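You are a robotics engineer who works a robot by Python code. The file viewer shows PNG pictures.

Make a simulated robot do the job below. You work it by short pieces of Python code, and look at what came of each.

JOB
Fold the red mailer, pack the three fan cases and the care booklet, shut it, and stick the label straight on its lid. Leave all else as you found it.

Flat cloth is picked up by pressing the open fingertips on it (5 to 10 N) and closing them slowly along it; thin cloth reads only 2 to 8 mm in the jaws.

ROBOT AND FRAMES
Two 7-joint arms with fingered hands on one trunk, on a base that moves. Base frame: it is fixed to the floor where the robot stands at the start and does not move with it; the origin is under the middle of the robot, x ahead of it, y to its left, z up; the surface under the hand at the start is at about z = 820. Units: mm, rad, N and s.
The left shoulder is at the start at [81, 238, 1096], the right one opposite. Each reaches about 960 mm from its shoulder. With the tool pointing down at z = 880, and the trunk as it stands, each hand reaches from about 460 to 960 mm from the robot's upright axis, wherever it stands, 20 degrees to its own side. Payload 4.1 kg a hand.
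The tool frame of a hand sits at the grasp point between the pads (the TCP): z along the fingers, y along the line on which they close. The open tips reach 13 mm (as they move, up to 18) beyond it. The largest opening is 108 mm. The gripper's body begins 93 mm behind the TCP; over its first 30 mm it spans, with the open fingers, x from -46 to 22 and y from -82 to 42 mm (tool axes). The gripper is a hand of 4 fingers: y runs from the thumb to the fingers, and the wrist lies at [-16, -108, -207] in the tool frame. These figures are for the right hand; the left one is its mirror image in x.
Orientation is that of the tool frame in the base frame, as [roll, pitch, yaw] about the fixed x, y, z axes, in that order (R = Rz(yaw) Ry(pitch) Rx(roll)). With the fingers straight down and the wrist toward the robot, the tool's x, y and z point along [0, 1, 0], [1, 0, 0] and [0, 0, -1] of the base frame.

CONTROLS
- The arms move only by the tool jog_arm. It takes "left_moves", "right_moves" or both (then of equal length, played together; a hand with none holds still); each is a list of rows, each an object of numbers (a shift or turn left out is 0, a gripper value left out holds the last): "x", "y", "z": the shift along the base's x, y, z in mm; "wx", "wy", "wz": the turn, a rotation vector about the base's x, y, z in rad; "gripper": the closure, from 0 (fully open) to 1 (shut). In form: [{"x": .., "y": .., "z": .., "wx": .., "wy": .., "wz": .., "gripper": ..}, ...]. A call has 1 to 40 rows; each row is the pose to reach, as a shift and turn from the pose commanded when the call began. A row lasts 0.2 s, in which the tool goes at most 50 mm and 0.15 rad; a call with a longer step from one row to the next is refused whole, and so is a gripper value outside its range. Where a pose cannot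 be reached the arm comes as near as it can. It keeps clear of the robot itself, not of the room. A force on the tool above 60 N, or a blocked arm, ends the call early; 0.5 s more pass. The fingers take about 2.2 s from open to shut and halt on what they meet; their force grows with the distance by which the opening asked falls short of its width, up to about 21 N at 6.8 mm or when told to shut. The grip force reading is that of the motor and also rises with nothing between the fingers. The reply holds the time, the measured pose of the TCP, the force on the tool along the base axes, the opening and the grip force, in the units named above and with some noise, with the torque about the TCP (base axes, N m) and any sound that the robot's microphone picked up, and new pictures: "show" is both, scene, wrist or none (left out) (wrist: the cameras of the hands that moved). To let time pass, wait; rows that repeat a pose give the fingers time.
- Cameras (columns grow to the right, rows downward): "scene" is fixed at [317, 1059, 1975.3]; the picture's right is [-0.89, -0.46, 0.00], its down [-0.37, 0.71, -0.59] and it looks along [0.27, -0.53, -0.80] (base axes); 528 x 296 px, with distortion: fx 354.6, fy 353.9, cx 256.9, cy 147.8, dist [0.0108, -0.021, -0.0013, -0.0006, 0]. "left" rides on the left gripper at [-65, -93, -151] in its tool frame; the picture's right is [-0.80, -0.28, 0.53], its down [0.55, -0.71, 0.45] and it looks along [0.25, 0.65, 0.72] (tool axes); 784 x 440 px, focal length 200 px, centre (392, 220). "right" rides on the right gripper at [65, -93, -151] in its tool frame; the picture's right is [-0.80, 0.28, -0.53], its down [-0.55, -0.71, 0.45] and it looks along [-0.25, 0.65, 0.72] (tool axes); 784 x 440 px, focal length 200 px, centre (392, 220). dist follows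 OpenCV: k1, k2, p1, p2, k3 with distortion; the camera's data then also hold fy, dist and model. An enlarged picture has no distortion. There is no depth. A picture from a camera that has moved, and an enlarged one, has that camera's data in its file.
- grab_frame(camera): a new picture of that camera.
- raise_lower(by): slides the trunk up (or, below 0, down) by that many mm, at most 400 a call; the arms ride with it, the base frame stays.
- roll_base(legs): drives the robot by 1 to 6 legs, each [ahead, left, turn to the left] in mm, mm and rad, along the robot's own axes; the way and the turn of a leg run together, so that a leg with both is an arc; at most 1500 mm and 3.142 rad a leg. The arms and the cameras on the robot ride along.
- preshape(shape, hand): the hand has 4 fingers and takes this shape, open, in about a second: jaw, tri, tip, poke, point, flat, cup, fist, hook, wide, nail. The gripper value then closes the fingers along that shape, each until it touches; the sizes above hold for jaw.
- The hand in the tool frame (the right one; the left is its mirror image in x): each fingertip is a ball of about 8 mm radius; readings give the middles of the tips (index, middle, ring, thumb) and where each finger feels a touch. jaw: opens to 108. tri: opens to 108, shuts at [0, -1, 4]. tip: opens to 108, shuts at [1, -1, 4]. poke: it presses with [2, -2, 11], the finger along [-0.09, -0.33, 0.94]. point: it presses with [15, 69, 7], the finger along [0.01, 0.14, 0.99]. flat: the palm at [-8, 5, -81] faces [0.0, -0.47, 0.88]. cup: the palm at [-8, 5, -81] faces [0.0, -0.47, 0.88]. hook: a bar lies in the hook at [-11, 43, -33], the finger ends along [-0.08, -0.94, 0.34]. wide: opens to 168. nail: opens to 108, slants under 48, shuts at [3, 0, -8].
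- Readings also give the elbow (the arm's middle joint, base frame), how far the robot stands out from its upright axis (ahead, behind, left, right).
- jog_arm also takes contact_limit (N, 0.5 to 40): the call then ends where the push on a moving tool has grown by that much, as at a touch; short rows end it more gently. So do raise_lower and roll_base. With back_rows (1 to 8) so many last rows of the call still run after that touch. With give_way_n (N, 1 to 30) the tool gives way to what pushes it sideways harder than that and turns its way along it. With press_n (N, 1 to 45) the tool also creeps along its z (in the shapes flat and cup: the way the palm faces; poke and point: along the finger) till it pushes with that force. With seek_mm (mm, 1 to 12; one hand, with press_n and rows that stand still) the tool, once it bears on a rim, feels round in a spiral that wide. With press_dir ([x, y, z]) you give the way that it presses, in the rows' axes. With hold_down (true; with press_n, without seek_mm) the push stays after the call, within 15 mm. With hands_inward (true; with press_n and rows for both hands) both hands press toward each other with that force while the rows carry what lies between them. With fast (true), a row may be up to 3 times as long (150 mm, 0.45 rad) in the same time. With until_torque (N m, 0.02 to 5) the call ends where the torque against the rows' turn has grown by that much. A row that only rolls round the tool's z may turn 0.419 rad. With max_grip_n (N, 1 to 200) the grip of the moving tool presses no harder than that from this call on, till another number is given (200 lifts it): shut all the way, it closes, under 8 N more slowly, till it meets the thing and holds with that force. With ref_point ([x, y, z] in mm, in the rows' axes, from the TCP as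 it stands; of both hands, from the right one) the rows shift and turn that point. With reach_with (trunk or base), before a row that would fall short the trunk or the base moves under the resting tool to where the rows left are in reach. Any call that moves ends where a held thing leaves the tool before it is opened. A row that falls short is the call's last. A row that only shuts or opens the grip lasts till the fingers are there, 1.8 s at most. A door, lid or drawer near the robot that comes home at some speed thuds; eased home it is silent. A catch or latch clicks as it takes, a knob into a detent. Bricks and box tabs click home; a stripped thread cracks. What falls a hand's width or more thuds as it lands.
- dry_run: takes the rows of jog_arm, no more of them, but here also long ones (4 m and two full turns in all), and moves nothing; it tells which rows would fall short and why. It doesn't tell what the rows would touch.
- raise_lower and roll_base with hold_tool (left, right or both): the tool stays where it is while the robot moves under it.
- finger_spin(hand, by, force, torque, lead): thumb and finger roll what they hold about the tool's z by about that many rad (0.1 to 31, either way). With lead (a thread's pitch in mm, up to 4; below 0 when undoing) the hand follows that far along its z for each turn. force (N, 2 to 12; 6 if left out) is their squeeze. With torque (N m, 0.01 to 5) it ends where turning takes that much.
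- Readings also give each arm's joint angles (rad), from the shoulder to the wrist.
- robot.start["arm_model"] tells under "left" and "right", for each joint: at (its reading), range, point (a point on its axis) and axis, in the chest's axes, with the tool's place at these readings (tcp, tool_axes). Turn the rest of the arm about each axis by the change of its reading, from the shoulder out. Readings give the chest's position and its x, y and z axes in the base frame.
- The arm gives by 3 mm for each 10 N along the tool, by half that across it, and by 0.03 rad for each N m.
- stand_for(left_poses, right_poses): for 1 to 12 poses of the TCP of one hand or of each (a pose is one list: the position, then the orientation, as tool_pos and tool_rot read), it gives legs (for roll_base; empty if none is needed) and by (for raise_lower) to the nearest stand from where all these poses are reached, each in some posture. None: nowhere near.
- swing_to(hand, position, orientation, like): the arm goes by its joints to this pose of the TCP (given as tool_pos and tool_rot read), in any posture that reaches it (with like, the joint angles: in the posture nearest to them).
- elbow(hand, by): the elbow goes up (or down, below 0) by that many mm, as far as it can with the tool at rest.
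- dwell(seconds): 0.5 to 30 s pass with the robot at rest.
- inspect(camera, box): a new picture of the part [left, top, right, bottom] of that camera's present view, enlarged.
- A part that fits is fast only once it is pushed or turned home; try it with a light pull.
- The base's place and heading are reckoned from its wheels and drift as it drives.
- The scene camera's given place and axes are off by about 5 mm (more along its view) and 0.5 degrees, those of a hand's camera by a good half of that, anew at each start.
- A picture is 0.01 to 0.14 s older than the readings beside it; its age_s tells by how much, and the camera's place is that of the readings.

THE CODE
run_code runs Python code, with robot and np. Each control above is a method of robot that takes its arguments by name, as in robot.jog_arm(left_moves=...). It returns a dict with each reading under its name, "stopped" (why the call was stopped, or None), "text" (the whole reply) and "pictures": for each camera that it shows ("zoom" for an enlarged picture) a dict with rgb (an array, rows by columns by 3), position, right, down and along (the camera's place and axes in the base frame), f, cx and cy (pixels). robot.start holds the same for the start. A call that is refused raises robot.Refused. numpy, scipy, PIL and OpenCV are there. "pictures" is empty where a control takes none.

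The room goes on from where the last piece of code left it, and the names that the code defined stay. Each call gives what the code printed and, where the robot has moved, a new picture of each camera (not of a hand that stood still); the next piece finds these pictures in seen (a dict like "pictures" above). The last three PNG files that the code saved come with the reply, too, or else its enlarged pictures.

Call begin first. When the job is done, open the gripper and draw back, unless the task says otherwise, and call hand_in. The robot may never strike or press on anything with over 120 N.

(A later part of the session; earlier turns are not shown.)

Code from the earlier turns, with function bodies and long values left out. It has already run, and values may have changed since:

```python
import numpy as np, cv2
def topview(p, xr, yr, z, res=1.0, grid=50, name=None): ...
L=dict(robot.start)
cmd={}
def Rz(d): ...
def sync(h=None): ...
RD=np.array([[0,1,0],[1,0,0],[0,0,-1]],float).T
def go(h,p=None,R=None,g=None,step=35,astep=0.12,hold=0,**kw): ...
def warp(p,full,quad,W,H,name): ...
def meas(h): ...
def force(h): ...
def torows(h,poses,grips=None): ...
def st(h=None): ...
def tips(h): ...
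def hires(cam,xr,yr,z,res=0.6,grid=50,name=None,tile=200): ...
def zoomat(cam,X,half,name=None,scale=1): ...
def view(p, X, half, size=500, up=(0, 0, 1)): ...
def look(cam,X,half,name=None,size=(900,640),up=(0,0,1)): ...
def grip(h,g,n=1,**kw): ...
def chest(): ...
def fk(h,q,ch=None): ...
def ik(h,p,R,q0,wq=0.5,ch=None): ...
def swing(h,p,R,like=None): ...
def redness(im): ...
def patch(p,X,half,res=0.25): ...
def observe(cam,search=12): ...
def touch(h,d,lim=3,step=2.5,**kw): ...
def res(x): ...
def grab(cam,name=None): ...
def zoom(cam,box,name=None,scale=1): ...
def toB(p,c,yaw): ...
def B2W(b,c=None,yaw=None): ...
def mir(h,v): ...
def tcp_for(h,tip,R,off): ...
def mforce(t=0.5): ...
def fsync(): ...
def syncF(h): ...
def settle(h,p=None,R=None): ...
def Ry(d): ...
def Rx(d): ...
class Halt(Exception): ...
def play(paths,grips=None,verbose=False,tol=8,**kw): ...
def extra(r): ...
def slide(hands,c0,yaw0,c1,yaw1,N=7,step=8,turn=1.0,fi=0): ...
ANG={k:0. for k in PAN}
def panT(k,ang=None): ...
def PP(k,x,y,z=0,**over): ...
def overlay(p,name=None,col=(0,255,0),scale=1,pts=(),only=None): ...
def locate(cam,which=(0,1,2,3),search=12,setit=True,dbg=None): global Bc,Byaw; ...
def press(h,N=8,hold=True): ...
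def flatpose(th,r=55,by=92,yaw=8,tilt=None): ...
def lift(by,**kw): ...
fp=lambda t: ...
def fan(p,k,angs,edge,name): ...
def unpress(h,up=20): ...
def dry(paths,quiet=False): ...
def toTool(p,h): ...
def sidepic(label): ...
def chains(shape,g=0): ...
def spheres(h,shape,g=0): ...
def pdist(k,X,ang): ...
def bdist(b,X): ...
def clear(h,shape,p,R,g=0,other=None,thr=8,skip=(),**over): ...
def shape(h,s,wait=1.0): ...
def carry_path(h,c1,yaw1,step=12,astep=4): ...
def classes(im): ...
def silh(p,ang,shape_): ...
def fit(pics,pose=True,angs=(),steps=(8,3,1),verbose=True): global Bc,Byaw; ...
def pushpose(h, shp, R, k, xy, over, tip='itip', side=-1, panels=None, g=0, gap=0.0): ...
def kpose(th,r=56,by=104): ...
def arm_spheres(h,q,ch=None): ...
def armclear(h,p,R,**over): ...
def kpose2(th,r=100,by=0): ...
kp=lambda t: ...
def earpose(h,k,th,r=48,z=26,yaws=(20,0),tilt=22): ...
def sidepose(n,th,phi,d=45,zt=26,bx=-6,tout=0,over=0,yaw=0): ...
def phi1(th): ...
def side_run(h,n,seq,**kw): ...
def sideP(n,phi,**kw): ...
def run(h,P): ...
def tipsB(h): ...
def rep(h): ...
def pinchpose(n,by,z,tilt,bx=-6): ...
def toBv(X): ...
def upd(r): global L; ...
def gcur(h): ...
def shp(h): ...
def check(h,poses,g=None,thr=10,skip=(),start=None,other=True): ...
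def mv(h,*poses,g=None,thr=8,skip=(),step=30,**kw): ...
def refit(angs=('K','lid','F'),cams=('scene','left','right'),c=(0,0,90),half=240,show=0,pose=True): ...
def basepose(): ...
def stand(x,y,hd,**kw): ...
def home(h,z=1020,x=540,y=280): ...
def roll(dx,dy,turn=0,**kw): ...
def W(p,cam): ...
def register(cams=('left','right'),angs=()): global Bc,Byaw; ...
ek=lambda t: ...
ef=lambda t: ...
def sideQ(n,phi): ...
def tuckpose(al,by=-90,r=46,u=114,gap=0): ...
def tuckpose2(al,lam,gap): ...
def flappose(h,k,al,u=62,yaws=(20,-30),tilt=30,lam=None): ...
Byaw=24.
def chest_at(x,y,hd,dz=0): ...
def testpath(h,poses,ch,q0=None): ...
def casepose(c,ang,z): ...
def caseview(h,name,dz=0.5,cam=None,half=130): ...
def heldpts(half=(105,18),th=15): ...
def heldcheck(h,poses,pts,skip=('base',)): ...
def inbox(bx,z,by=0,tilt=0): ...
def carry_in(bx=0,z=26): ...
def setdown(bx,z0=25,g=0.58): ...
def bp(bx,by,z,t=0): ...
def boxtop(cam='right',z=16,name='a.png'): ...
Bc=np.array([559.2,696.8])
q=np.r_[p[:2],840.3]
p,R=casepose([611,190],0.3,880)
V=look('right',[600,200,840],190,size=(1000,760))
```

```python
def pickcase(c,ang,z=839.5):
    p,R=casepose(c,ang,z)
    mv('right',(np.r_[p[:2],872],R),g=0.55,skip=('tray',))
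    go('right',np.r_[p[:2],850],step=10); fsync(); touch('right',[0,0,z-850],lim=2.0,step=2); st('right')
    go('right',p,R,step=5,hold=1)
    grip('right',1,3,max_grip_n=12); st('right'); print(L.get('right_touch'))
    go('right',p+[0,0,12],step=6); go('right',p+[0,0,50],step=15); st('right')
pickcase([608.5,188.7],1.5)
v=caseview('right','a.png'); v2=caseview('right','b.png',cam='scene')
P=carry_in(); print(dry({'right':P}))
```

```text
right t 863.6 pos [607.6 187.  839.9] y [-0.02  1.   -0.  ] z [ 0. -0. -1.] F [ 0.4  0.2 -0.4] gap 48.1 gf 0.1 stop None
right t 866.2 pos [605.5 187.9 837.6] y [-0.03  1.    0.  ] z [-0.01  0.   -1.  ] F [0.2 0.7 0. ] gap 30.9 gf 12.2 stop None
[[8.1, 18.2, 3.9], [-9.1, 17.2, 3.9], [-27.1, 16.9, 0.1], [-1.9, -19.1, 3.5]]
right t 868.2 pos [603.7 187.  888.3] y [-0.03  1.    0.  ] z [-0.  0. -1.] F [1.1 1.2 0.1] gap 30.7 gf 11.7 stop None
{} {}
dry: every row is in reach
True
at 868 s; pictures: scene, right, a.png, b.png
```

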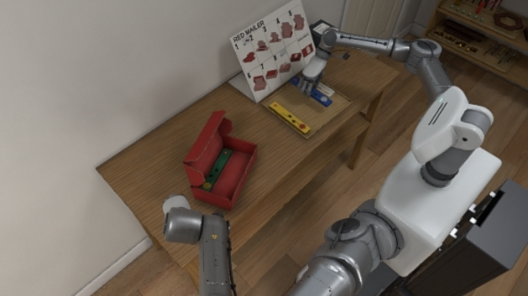

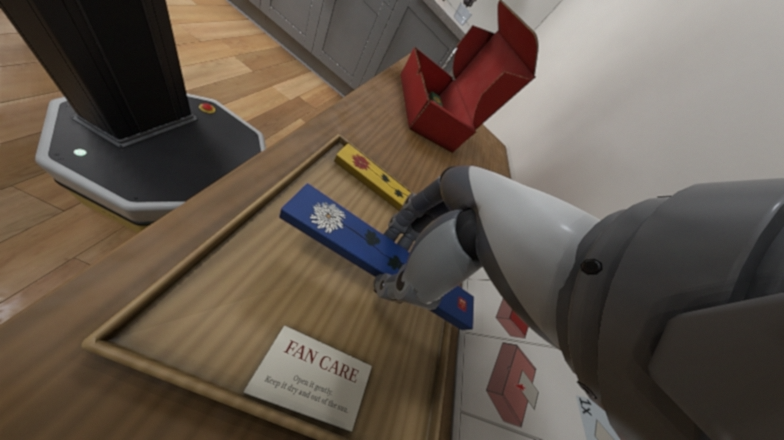

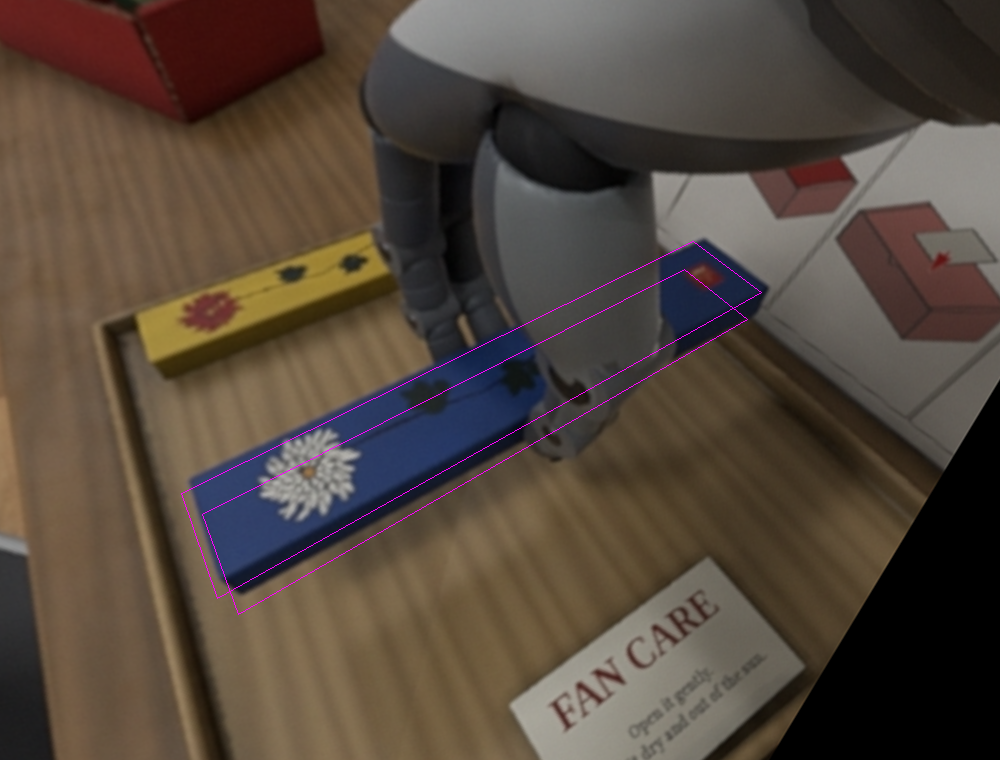

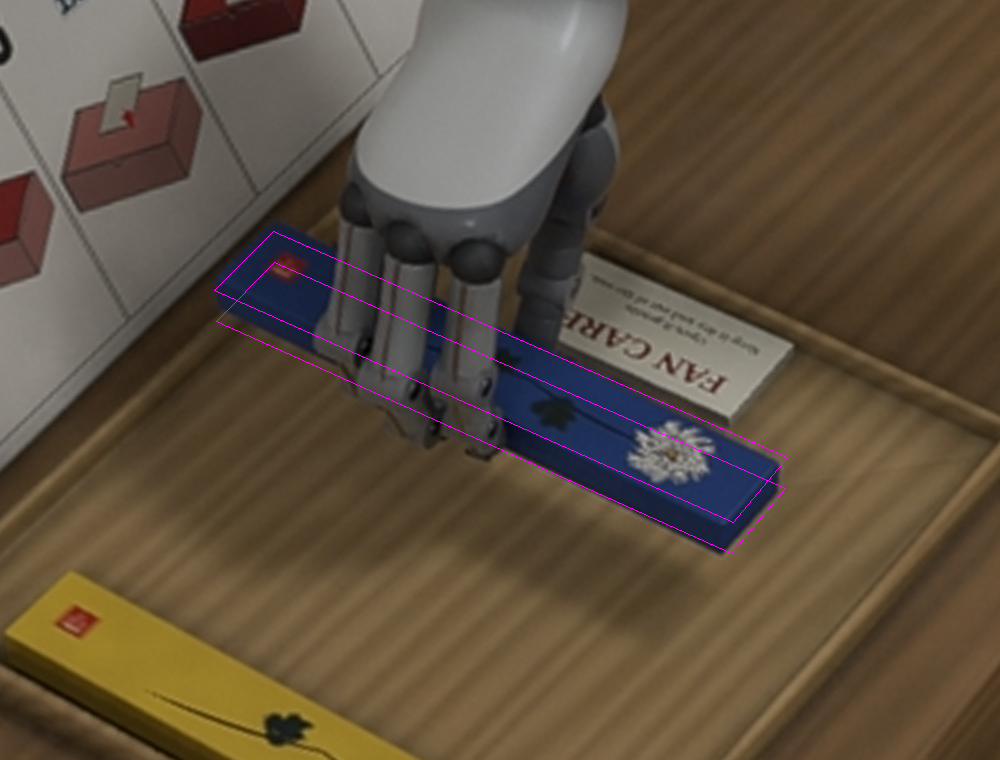

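```python
INH=np.array([-5,0,-1.5])
P=carry_in(bx=-10)
for p,R in P[:6]: go('right',p,R,step=25,astep=0.09)
setdown(-10,g=0.62)
p,R=cmd['right']; go('right',p+[0,0,28],step=8)
grip('right',0.97,2,max_grip_n=200)
refit(()); boxtop(z=17)
look('scene',B2W((0,0,20)),170,'b.png')
for bx in (35,28,20,0,-10,-20):
    print(bx,[(t,clear('right','jaw',B2W((bx,0,15)),Rz(Byaw)@Ry(-t)@RD,1,thr=6,skip=('base','table'))) for t in (10,0,-10)])
print(chains('jaw',1))
```

```text
{} {'F': ('t0', 8.8)}
right t 880.6 pos [557.3 704.2 840.4] y [ 0.91  0.42 -0.  ] z [-0.  0. -1.] F [-0.3 -0.2  0.7] gap 32.2 gf 12.1 stop stopped in row 4 (right hand): the force on the tool changed by as much as was asked; the commanded pose now lies on the row's line, as far along as the tool got
[-10.25   8.49  19.2 ]
fit [569.2 700.8] 24.9 {}
35 [(10, {}), (0, {'K': ('m0', -0.6), 'lid': ('m0', -1.1)}), (-10, {'K': ('m0', -10.3), 'lid': ('r0', -10.1)})]
28 [(10, {}), (0, {'lid': ('m0', 5.9)}), (-10, {'K': ('m0', -4.5), 'lid': ('m0', -8.8)})]
20 [(10, {}), (0, {}), (-10, {'K': ('m0', 2.9), 'lid': ('m0', -0.8)})]
0 [(10, {}), (0, {}), (-10, {})]
-10 [(10, {}), (0, {}), (-10, {})]
-20 [(10, {'F': ('t0', -1.0)}), (0, {}), (-10, {})]
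{'i': [(12, 33, -85), (10, 22.0, -38), (9, 12.0, -11), (8, 7.0, 4.3)], 'm': [(-11, 34, -85), (-10, 30.0, -40), (-10, 14.0, -12), (-10, 7.0, 4)], 'r': [(-33, 28, -88), (-30, 22.0, -42), (-29, 12.0, -15), (-28, 7.0, 0)], 't': [(8, -28, -105), (4.0, -33.0, -55), (2.0, -17.0, -20), (1.5, -7.0, 2.5)]}
at 886 s; pictures: scene, right, a.png, b.png
```

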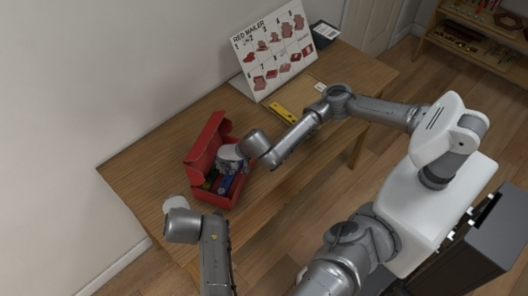

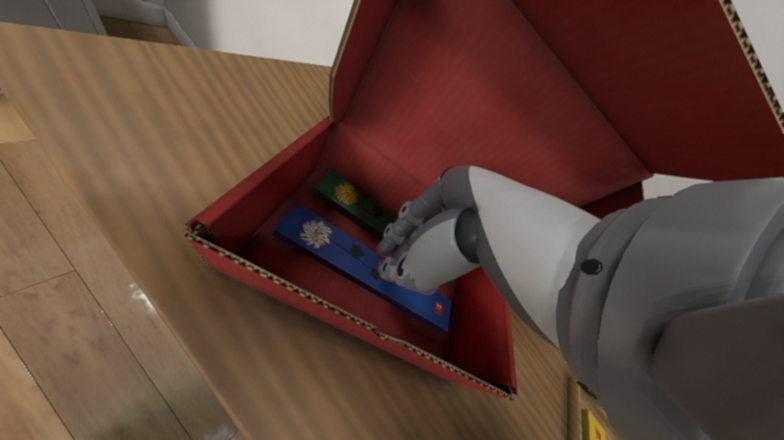

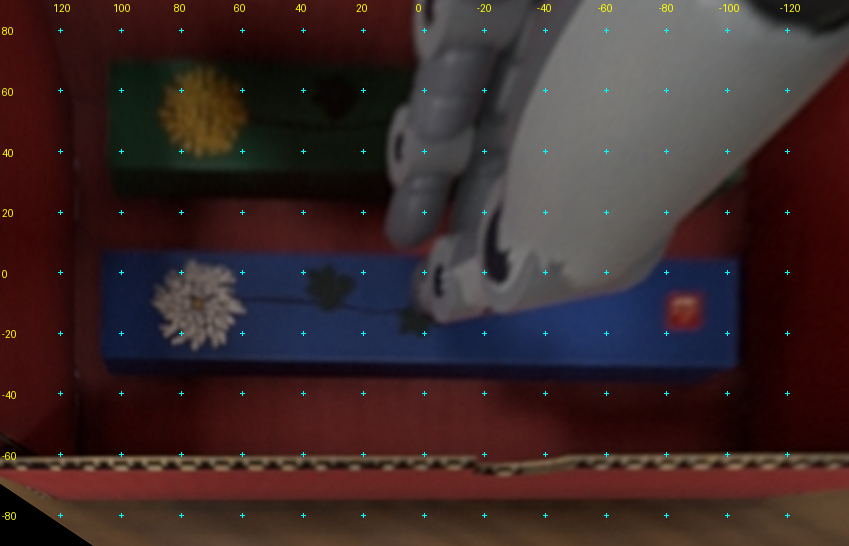

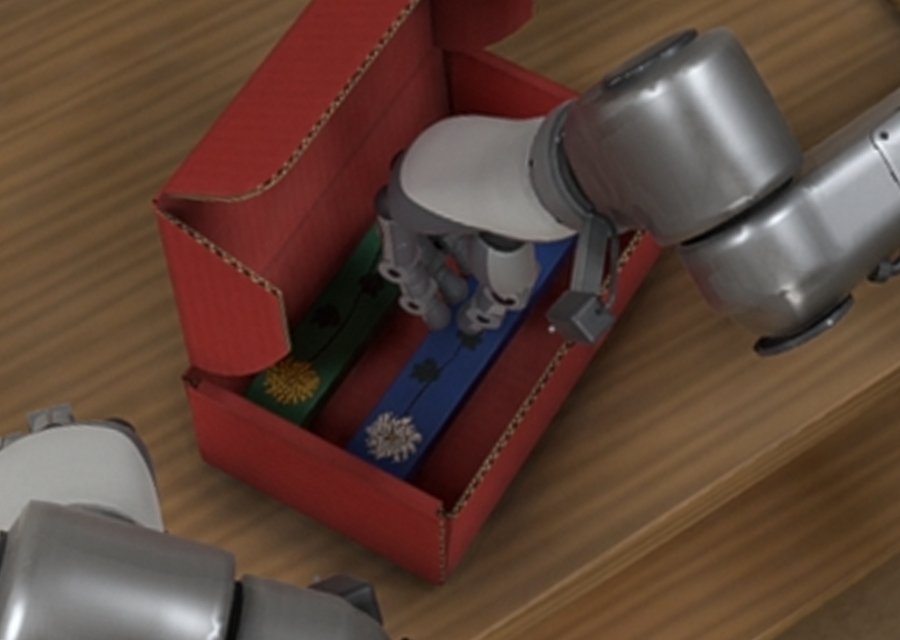

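```python
mv('right',bp(18,-1,42,4),thr=4,skip=('base','table'),step=12)
fsync(); 
P=[bp(18,-1,z,4) for z in np.linspace(40,28,5)]+[bp(b,-1,z,t) for b,z,t in zip(np.linspace(17,6,6),np.linspace(27.5,22,6),np.linspace(4,1,6))]
r=play({'right':P},contact_limit=3); st('right'); print(toBv(meas('right')[0]),tipsB('right'))
refit(()); boxtop(z=17)
```

```text
right t 888.4 pos [586.2 705.5 852.5] y [0.91 0.42 0.06] z [ 0.06  0.03 -1.  ] F [-0.7  0.4  3. ] gap 3.8 gf 0.1 stop stopped in row 6 (right hand): the force on the tool changed by as much as was asked; the commanded pose now lies on the row's line, as far along as the tool got
[17.35 -2.91 31.3 ] [[ 26.46   5.95  27.5 ]
 [ 26.7  -13.35  28.48]
 [ 27.08 -30.06  32.08]
 [  7.94  -2.06  28.09]]
fit [569.2 701.4] 24.9 {}
at 889 s; pictures: scene, right, a.png
```

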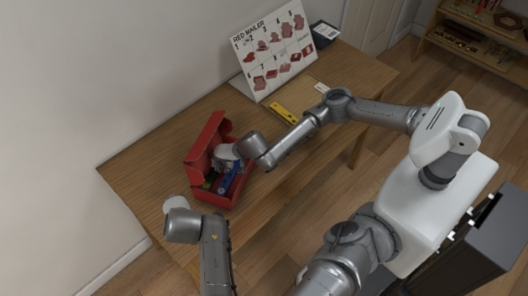

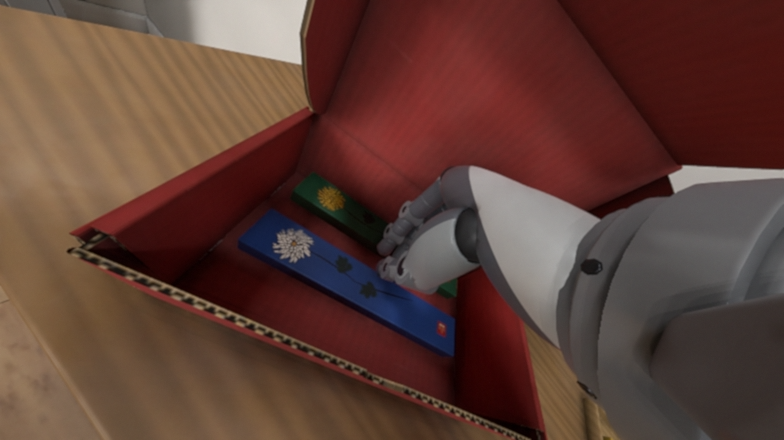

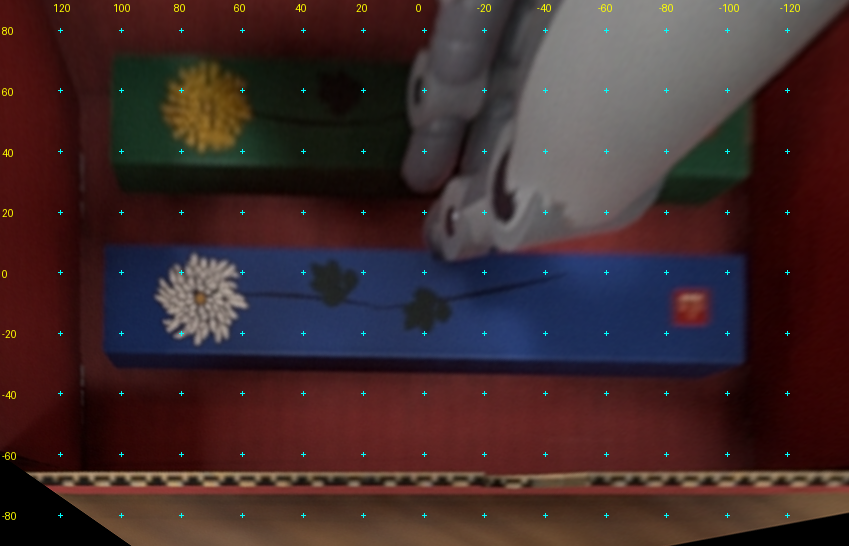

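```python
sync('right')
go('right',*bp(18,-1,38,6),step=5); mv('right',bp(27,-1,38,14),thr=3,skip=('base','table'),step=8)
fsync(); touch('right',[0,0,-10],lim=1.5,step=1.5); print(toBv(meas('right')[0]),tipsB('right'))
z0=toBv(meas('right')[0])[2]+0.5
P=[bp(b,-1,z,t) for b,z,t in zip(np.linspace(26,8,7),np.linspace(z0,z0-4,7),np.linspace(14,8,7))]
r=play({'right':P},contact_limit=3); st('right'); print(toBv(meas('right')[0]),tipsB('right'))
boxtop(z=19)
```

```text
[28.92  1.34 26.8 ] [[ 38.54   9.01  24.59]
 [ 38.64  -9.09  25.71]
 [ 38.41 -25.78  29.42]
 [ 19.87   2.65  20.88]]
right t 893.7 pos [587.2 707.3 848.3] y [0.89 0.42 0.21] z [ 0.18  0.09 -0.98] F [-0.9  0.   0.7] gap 3.9 gf 0.1 stop stopped in row 5 (right hand): the force on the tool changed by as much as was asked; the commanded pose now lies on the row's line, as far along as the tool got
[18.76 -2.26 27.1 ] [[ 28.23   5.5   24.61]
 [ 28.53 -12.6   25.64]
 [ 28.58 -29.31  29.27]
 [  9.15  -1.31  22.23]]
at 894 s; pictures: scene, right, a.png
```

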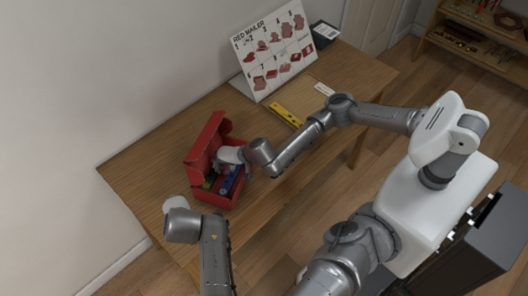

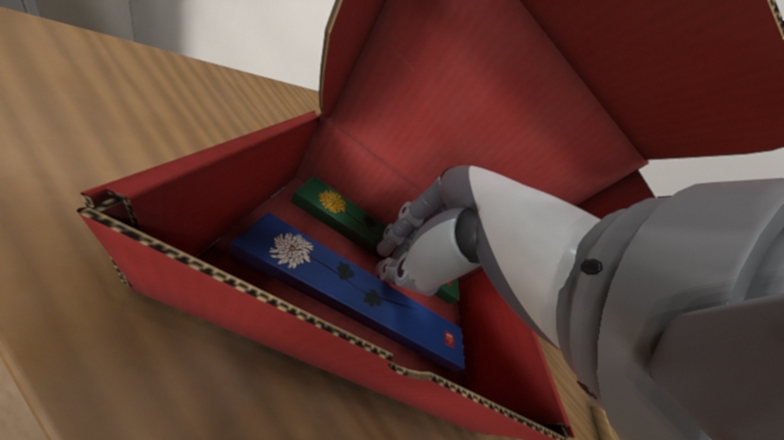

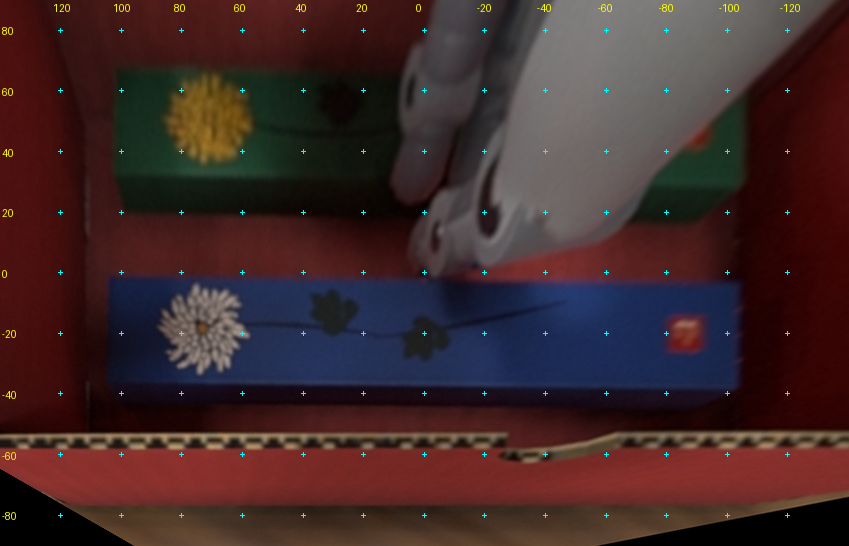

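```python
sync('right')
P=[bp(b,-1.5,z,t) for b,z,t in zip(np.linspace(16,0.5,8),np.linspace(27.5,24,8),np.linspace(11,5,8))]
r=play({'right':P},contact_limit=3); st('right'); print(toBv(meas('right')[0]),tipsB('right'))
sync('right'); go('right',*bp(6,-1.5,30,4),step=5)
mv('right',bp(0,0,60,0),thr=4,skip=('base','table'),step=12)
boxtop(z=18)
mv('right',bp(-5,0,80),bp(-20,0,100),bp(-60,-20,125),thr=5)
refit(())
look('scene',B2W((0,0,20)),170,'b.png')
```

```text
right t 896.0 pos [572.6 701.1 847.2] y [0.9  0.42 0.09] z [ 0.08  0.04 -1.  ] F [ 0.3 -0.6  0.5] gap 3.6 gf 0.0 stop stopped in row 8 (right hand): the force on the tool changed by as much as was asked; the commanded pose now lies on the row's line, as far along as the tool got
[ 3.  -1.7 26. ] [[ 12.17   5.98  22.38]
 [ 12.43 -12.12  23.41]
 [ 12.77 -28.83  27.06]
 [ -7.11  -0.67  22.31]]
fit [569.8 701.8] 24.8 {}
at 900 s; pictures: scene, right, a.png, b.png
```

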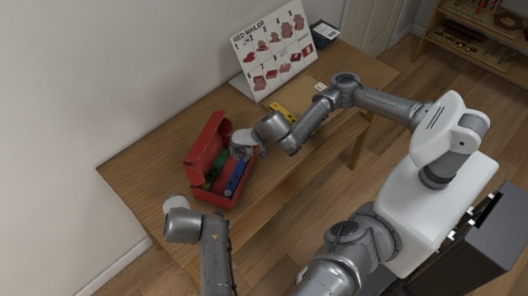

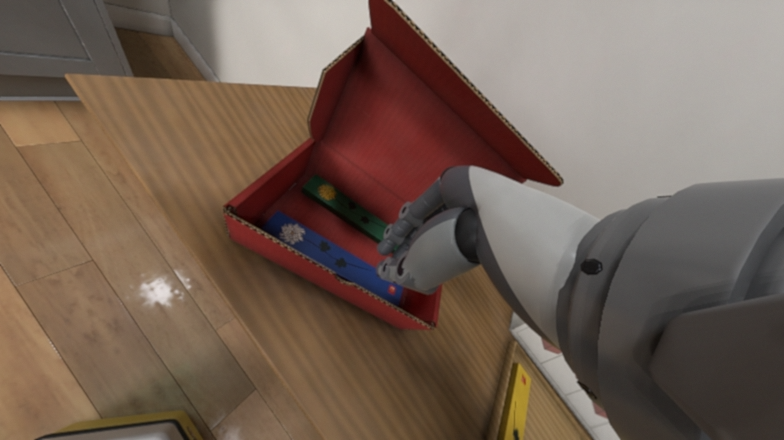

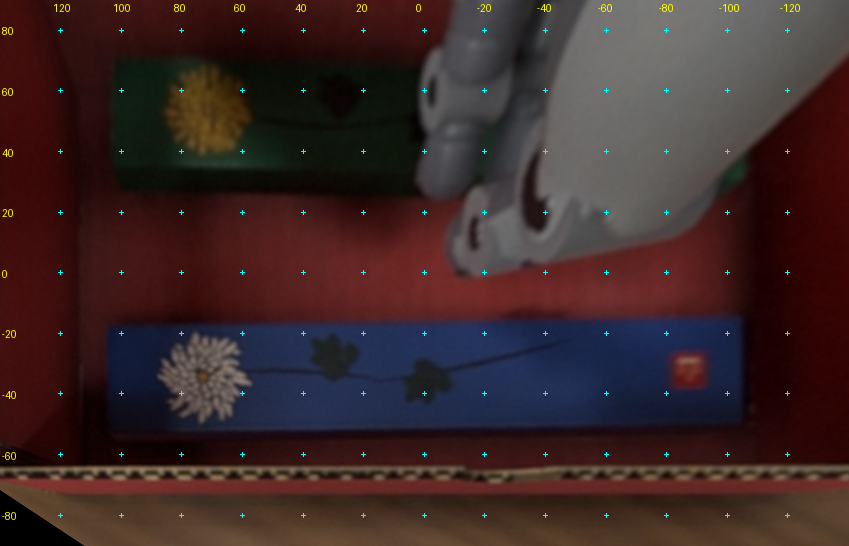

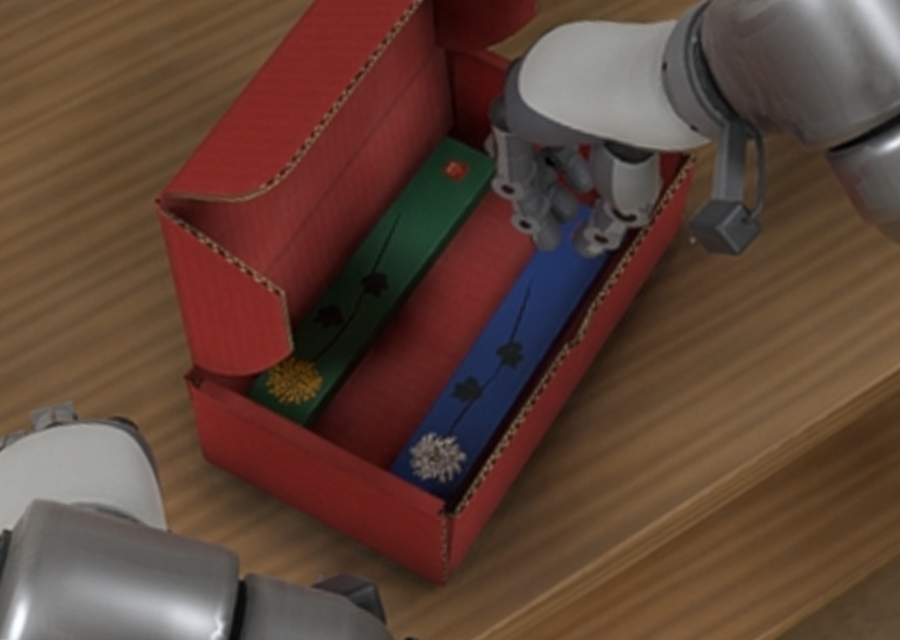

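```python
R=Rz(88.6)@RD
mv('right',(B2W((-110,-120,125)),Rz(Byaw)@RD),([560,400,935],Rz(60)@RD),([594,317,885],R),g=0.4)
mv('right',([594,317,864],R),skip=('tray',))
print(tips('right'))
fsync(); touch('right',[0,0,-18],lim=1.5,step=1.5); st('right'); print(tips('right'),L.get('right_touch'))
look('scene',[597,335,840],110,'a.png')
```

```text
[[586.81 353.88 860.13]
 [605.24 355.17 859.65]
 [623.14 354.89 864.66]
 [597.48 274.63 861.47]]
right t 908.4 pos [595.2 315.2 850.2] y [ 0.02  1.   -0.  ] z [ 0. -0. -1.] F [-0.6 -0.1 -0.2] gap 65.9 gf 0.1 stop stopped in row 12 (right hand): the force on the tool changed by as much as was asked; the commanded pose now lies on the row's line, as far along as the tool got
[[587.74 354.27 845.81]
 [606.16 354.97 846.17]
 [624.06 355.28 850.42]
 [598.41 275.02 847.18]] None
at 908 s; pictures: scene, right, a.png
```

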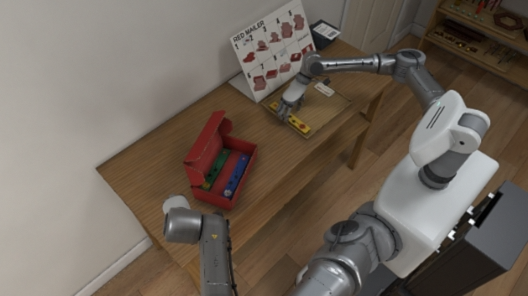

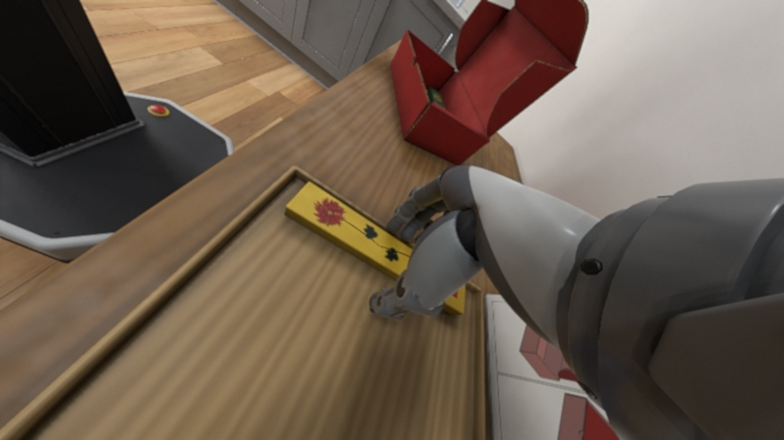

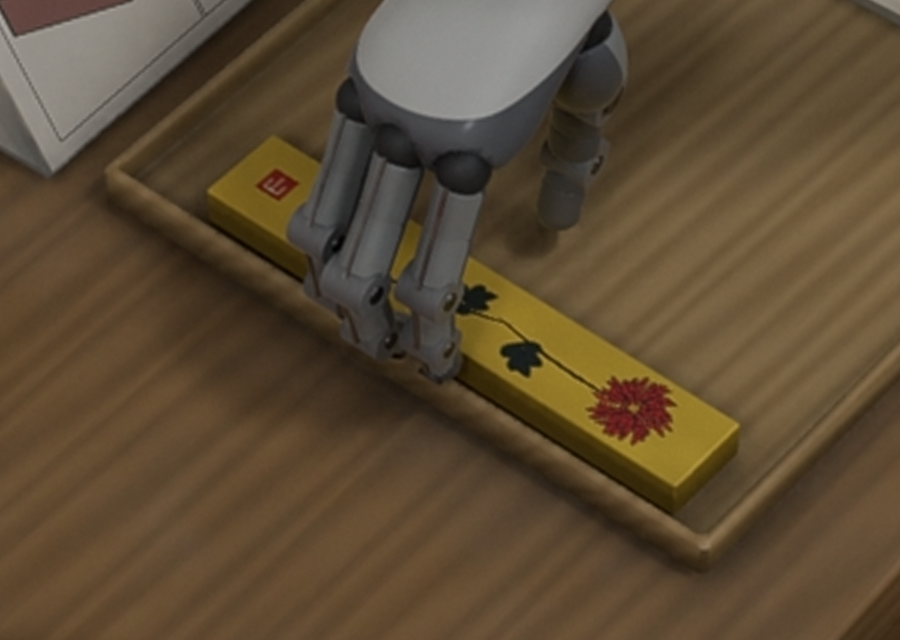

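```python
sync('right'); p,R=cmd['right']; p=np.array([594,315.5,850.5])
P=[(p+[0,-d,-dz],R) for d,dz in [(2,0),(4,0),(7,0),(10,0),(13,0),(16,2),(19,4),(22,6),(26,7),(30,7),(34,7),(38,7),(42,7),(46,7)]]
r=play({'right':P},contact_limit=3); st('right')
sync('right'); p,R=cmd['right']; go('right',p+[0,5,0],step=5); go('right',p+[0,5,40],step=12)
V=look('right',[600,270,840],170,size=(1000,760))
topview(V,(460,760),(150,380),841.5,res=0.4,grid=50,name='a.png')
topview(zoom('scene',[230,60,370,150]),(460,760),(40,380),841.5,res=0.4,grid=50,name='b.png')
```

```text
right t 911.6 pos [593.4 270.1 843.4] y [ 0.02  1.   -0.  ] z [ 0. -0. -1.] F [ 0.1 -0.4  0.5] gap 66.6 gf 0.1 stop None
at 913 s; pictures: scene, right, a.png, b.png
```

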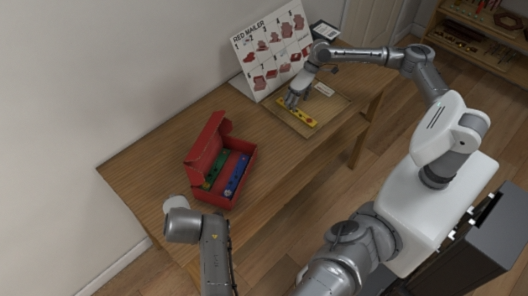

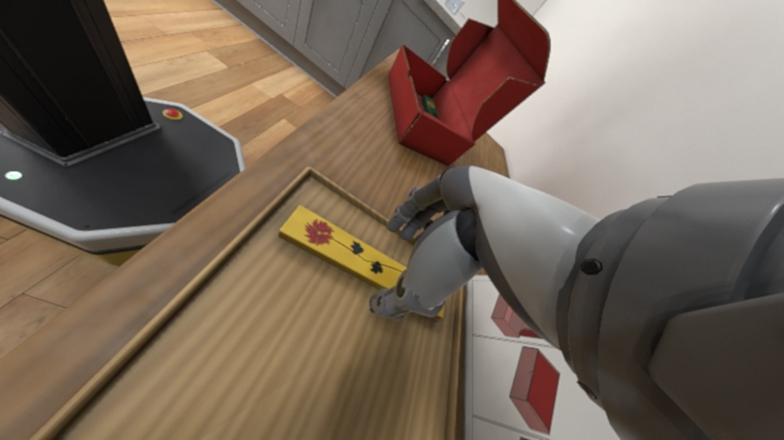

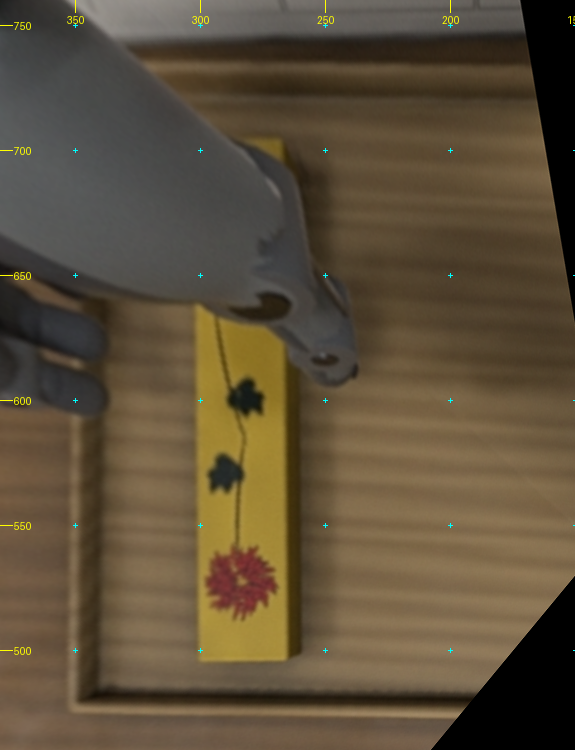

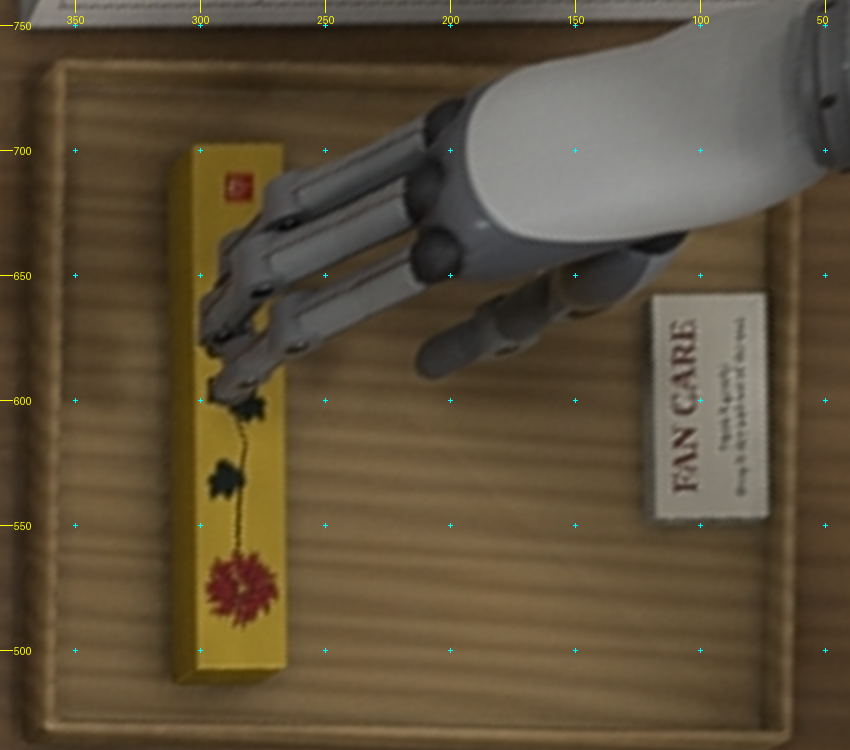

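```python
pickcase([600,284],0.4,z=841)
INH=np.array([-3.5,-1,-0.5])
v=caseview('right','a.png'); v2=caseview('right','b.png',cam='scene')
P=carry_in(bx=8,z=50); print(dry({'right':P}))
```

```text
right t 916.4 pos [597.6 284.2 839.7] y [-0.  1.  0.] z [-0.01  0.   -1.  ] F [-0.  -0.2  1. ] gap 47.8 gf 0.0 stop None
right t 918.8 pos [597.6 283.6 841. ] y [-0.01  1.   -0.01] z [ 0.   -0.01 -1.  ] F [-0.3 -0.5 -0.8] gap 32.7 gf 11.8 stop None
[[8.0, 18.6, 5.1], [-10.0, 18.7, 4.1], [-26.7, 16.7, -0.3], [-2.1, -18.4, 3.2]]
right t 920.8 pos [598.4 283.6 891.9] y [-0.01  1.   -0.01] z [ 0.   -0.01 -1.  ] F [ 0.2  0.3 -0.6] gap 32.7 gf 11.8 stop None
{} {}
dry: every row is in reach
True
at 921 s; pictures: scene, right, a.png, b.png
```

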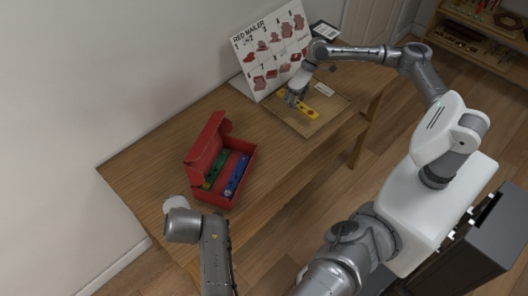

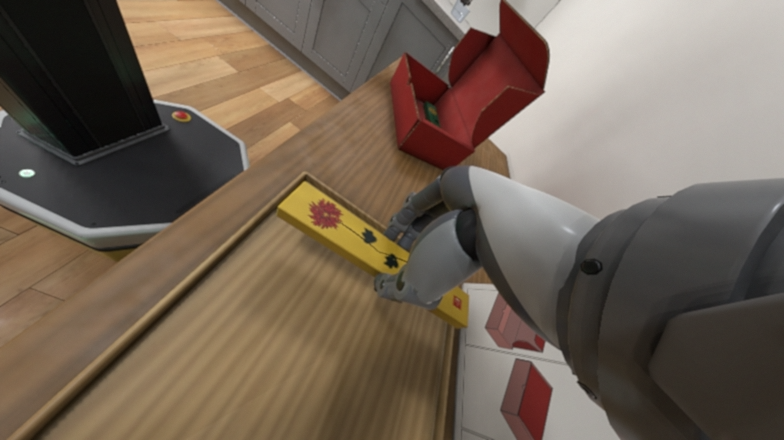

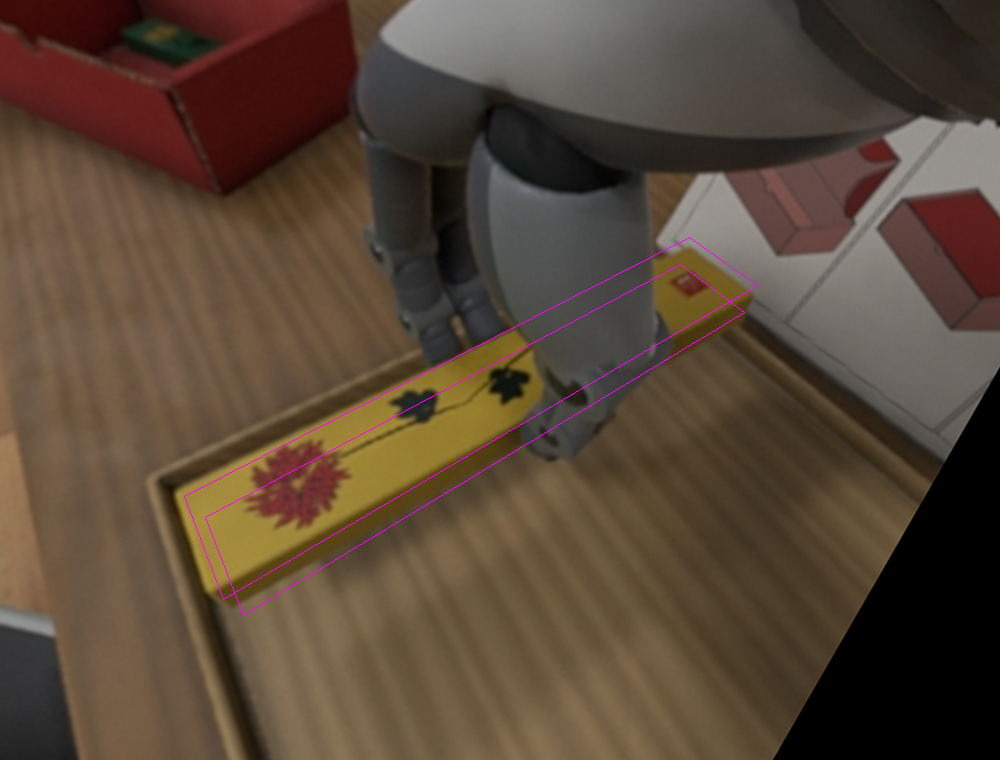

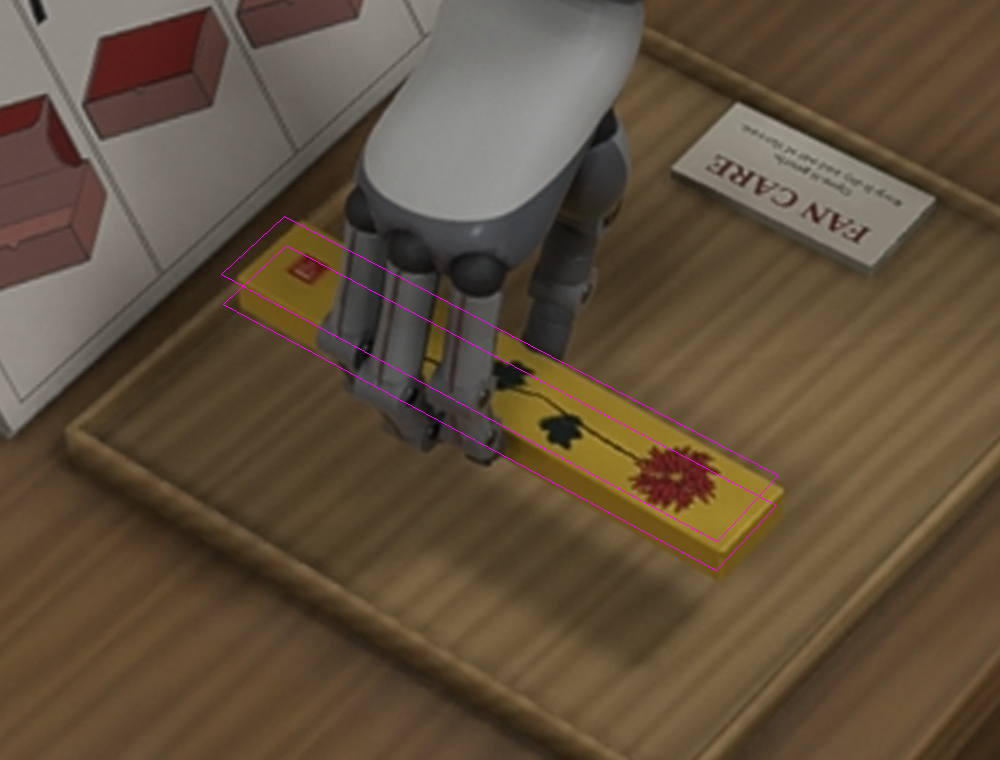

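```python
INH=np.array([0,0,1.])
P=carry_in(bx=8,z=42)
for p,R in P: go('right',p,R,step=25 if p[2]>900 else 12,astep=0.09)
go('right',hold=2); st('right'); print(toBv(meas('right')[0]))
refit(()); boxtop(z=18); look('scene',B2W((0,0,20)),150,'b.png'); boxtop(z=41,name='c.png')
```

```text
{} {}
right t 932.1 pos [577.2 705.6 863.1] y [ 0.91  0.42 -0.  ] z [-0. -0. -1.] F [-0.3 -0.4 -0.5] gap 31.1 gf 12.1 stop None
[ 8.32  0.34 41.9 ]
fit [569.2 700.8] 24.8 {}
at 932 s; pictures: scene, right, a.png, b.png, c.png
```

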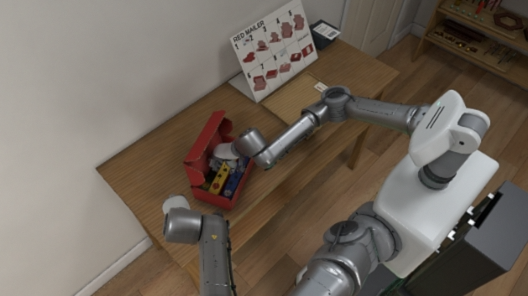

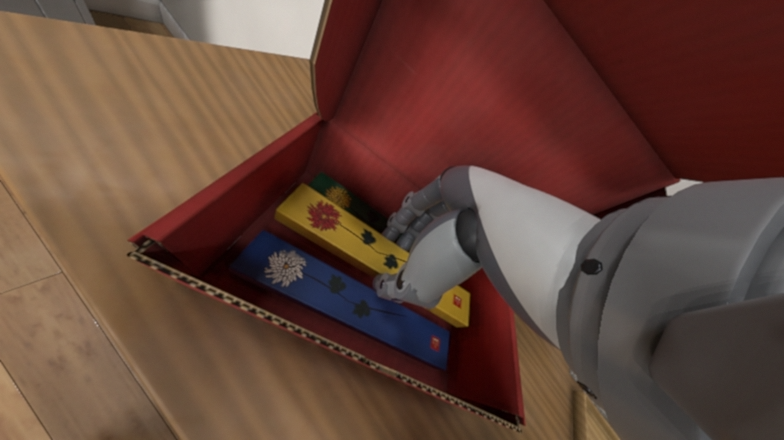

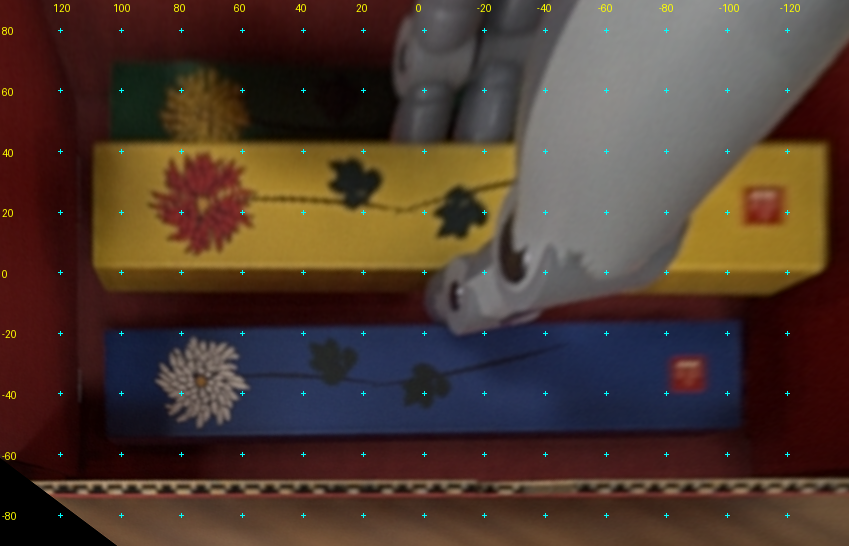

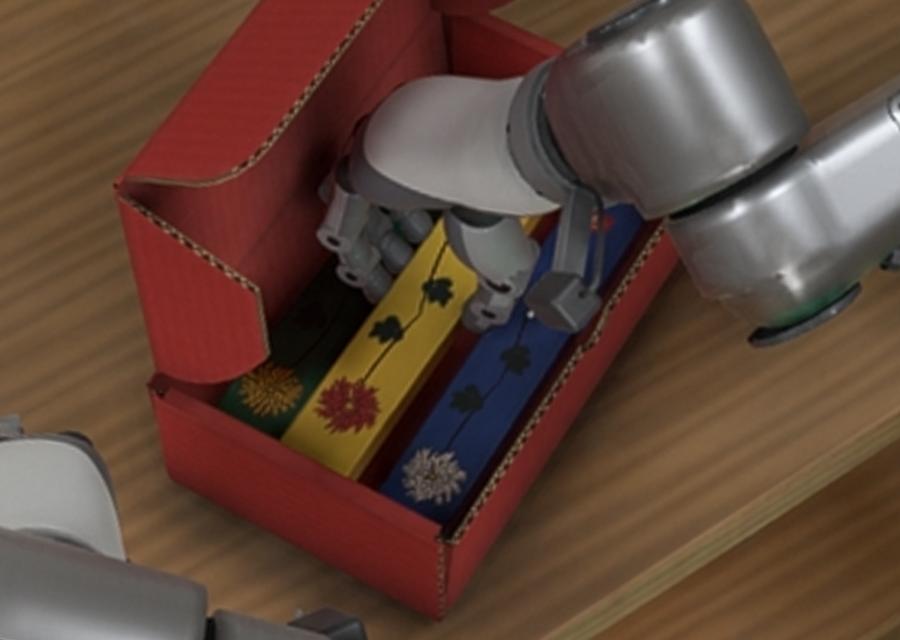

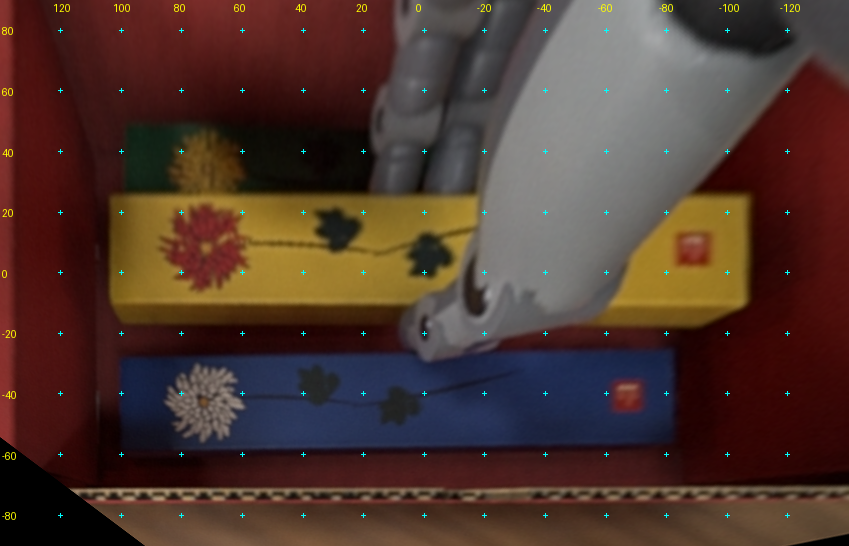

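```python
fsync(); touch('right',[0,0,-18],lim=1.5,step=1.5); print(toBv(meas('right')[0]))
sync('right'); p,R=cmd['right']; go('right',p+[0,0,0.7],step=2)
try: grip('right',0.64,3)
except Halt as e: print(e)
sync('right'); st('right')
mv('right',bp(3,0,60),thr=3,step=10,skip=('base','table'))
boxtop(z=18)
mv('right',bp(-5,0,80),bp(-20,0,100),bp(-60,-20,125),thr=5)
refit(()); look('scene',B2W((0,0,20)),150,'b.png')
```

```text
[ 8.61  2.79 31.4 ]
right t 936.6 pos [576.3 706.5 852.6] y [ 0.91  0.42 -0.  ] z [-0. -0. -1.] F [-0.8  0.1  0.2] gap 38.0 gf 0.1 stop None
fit [570.2 701.4] 24.6 {}
at 940 s; pictures: scene, right, a.png, b.png
```

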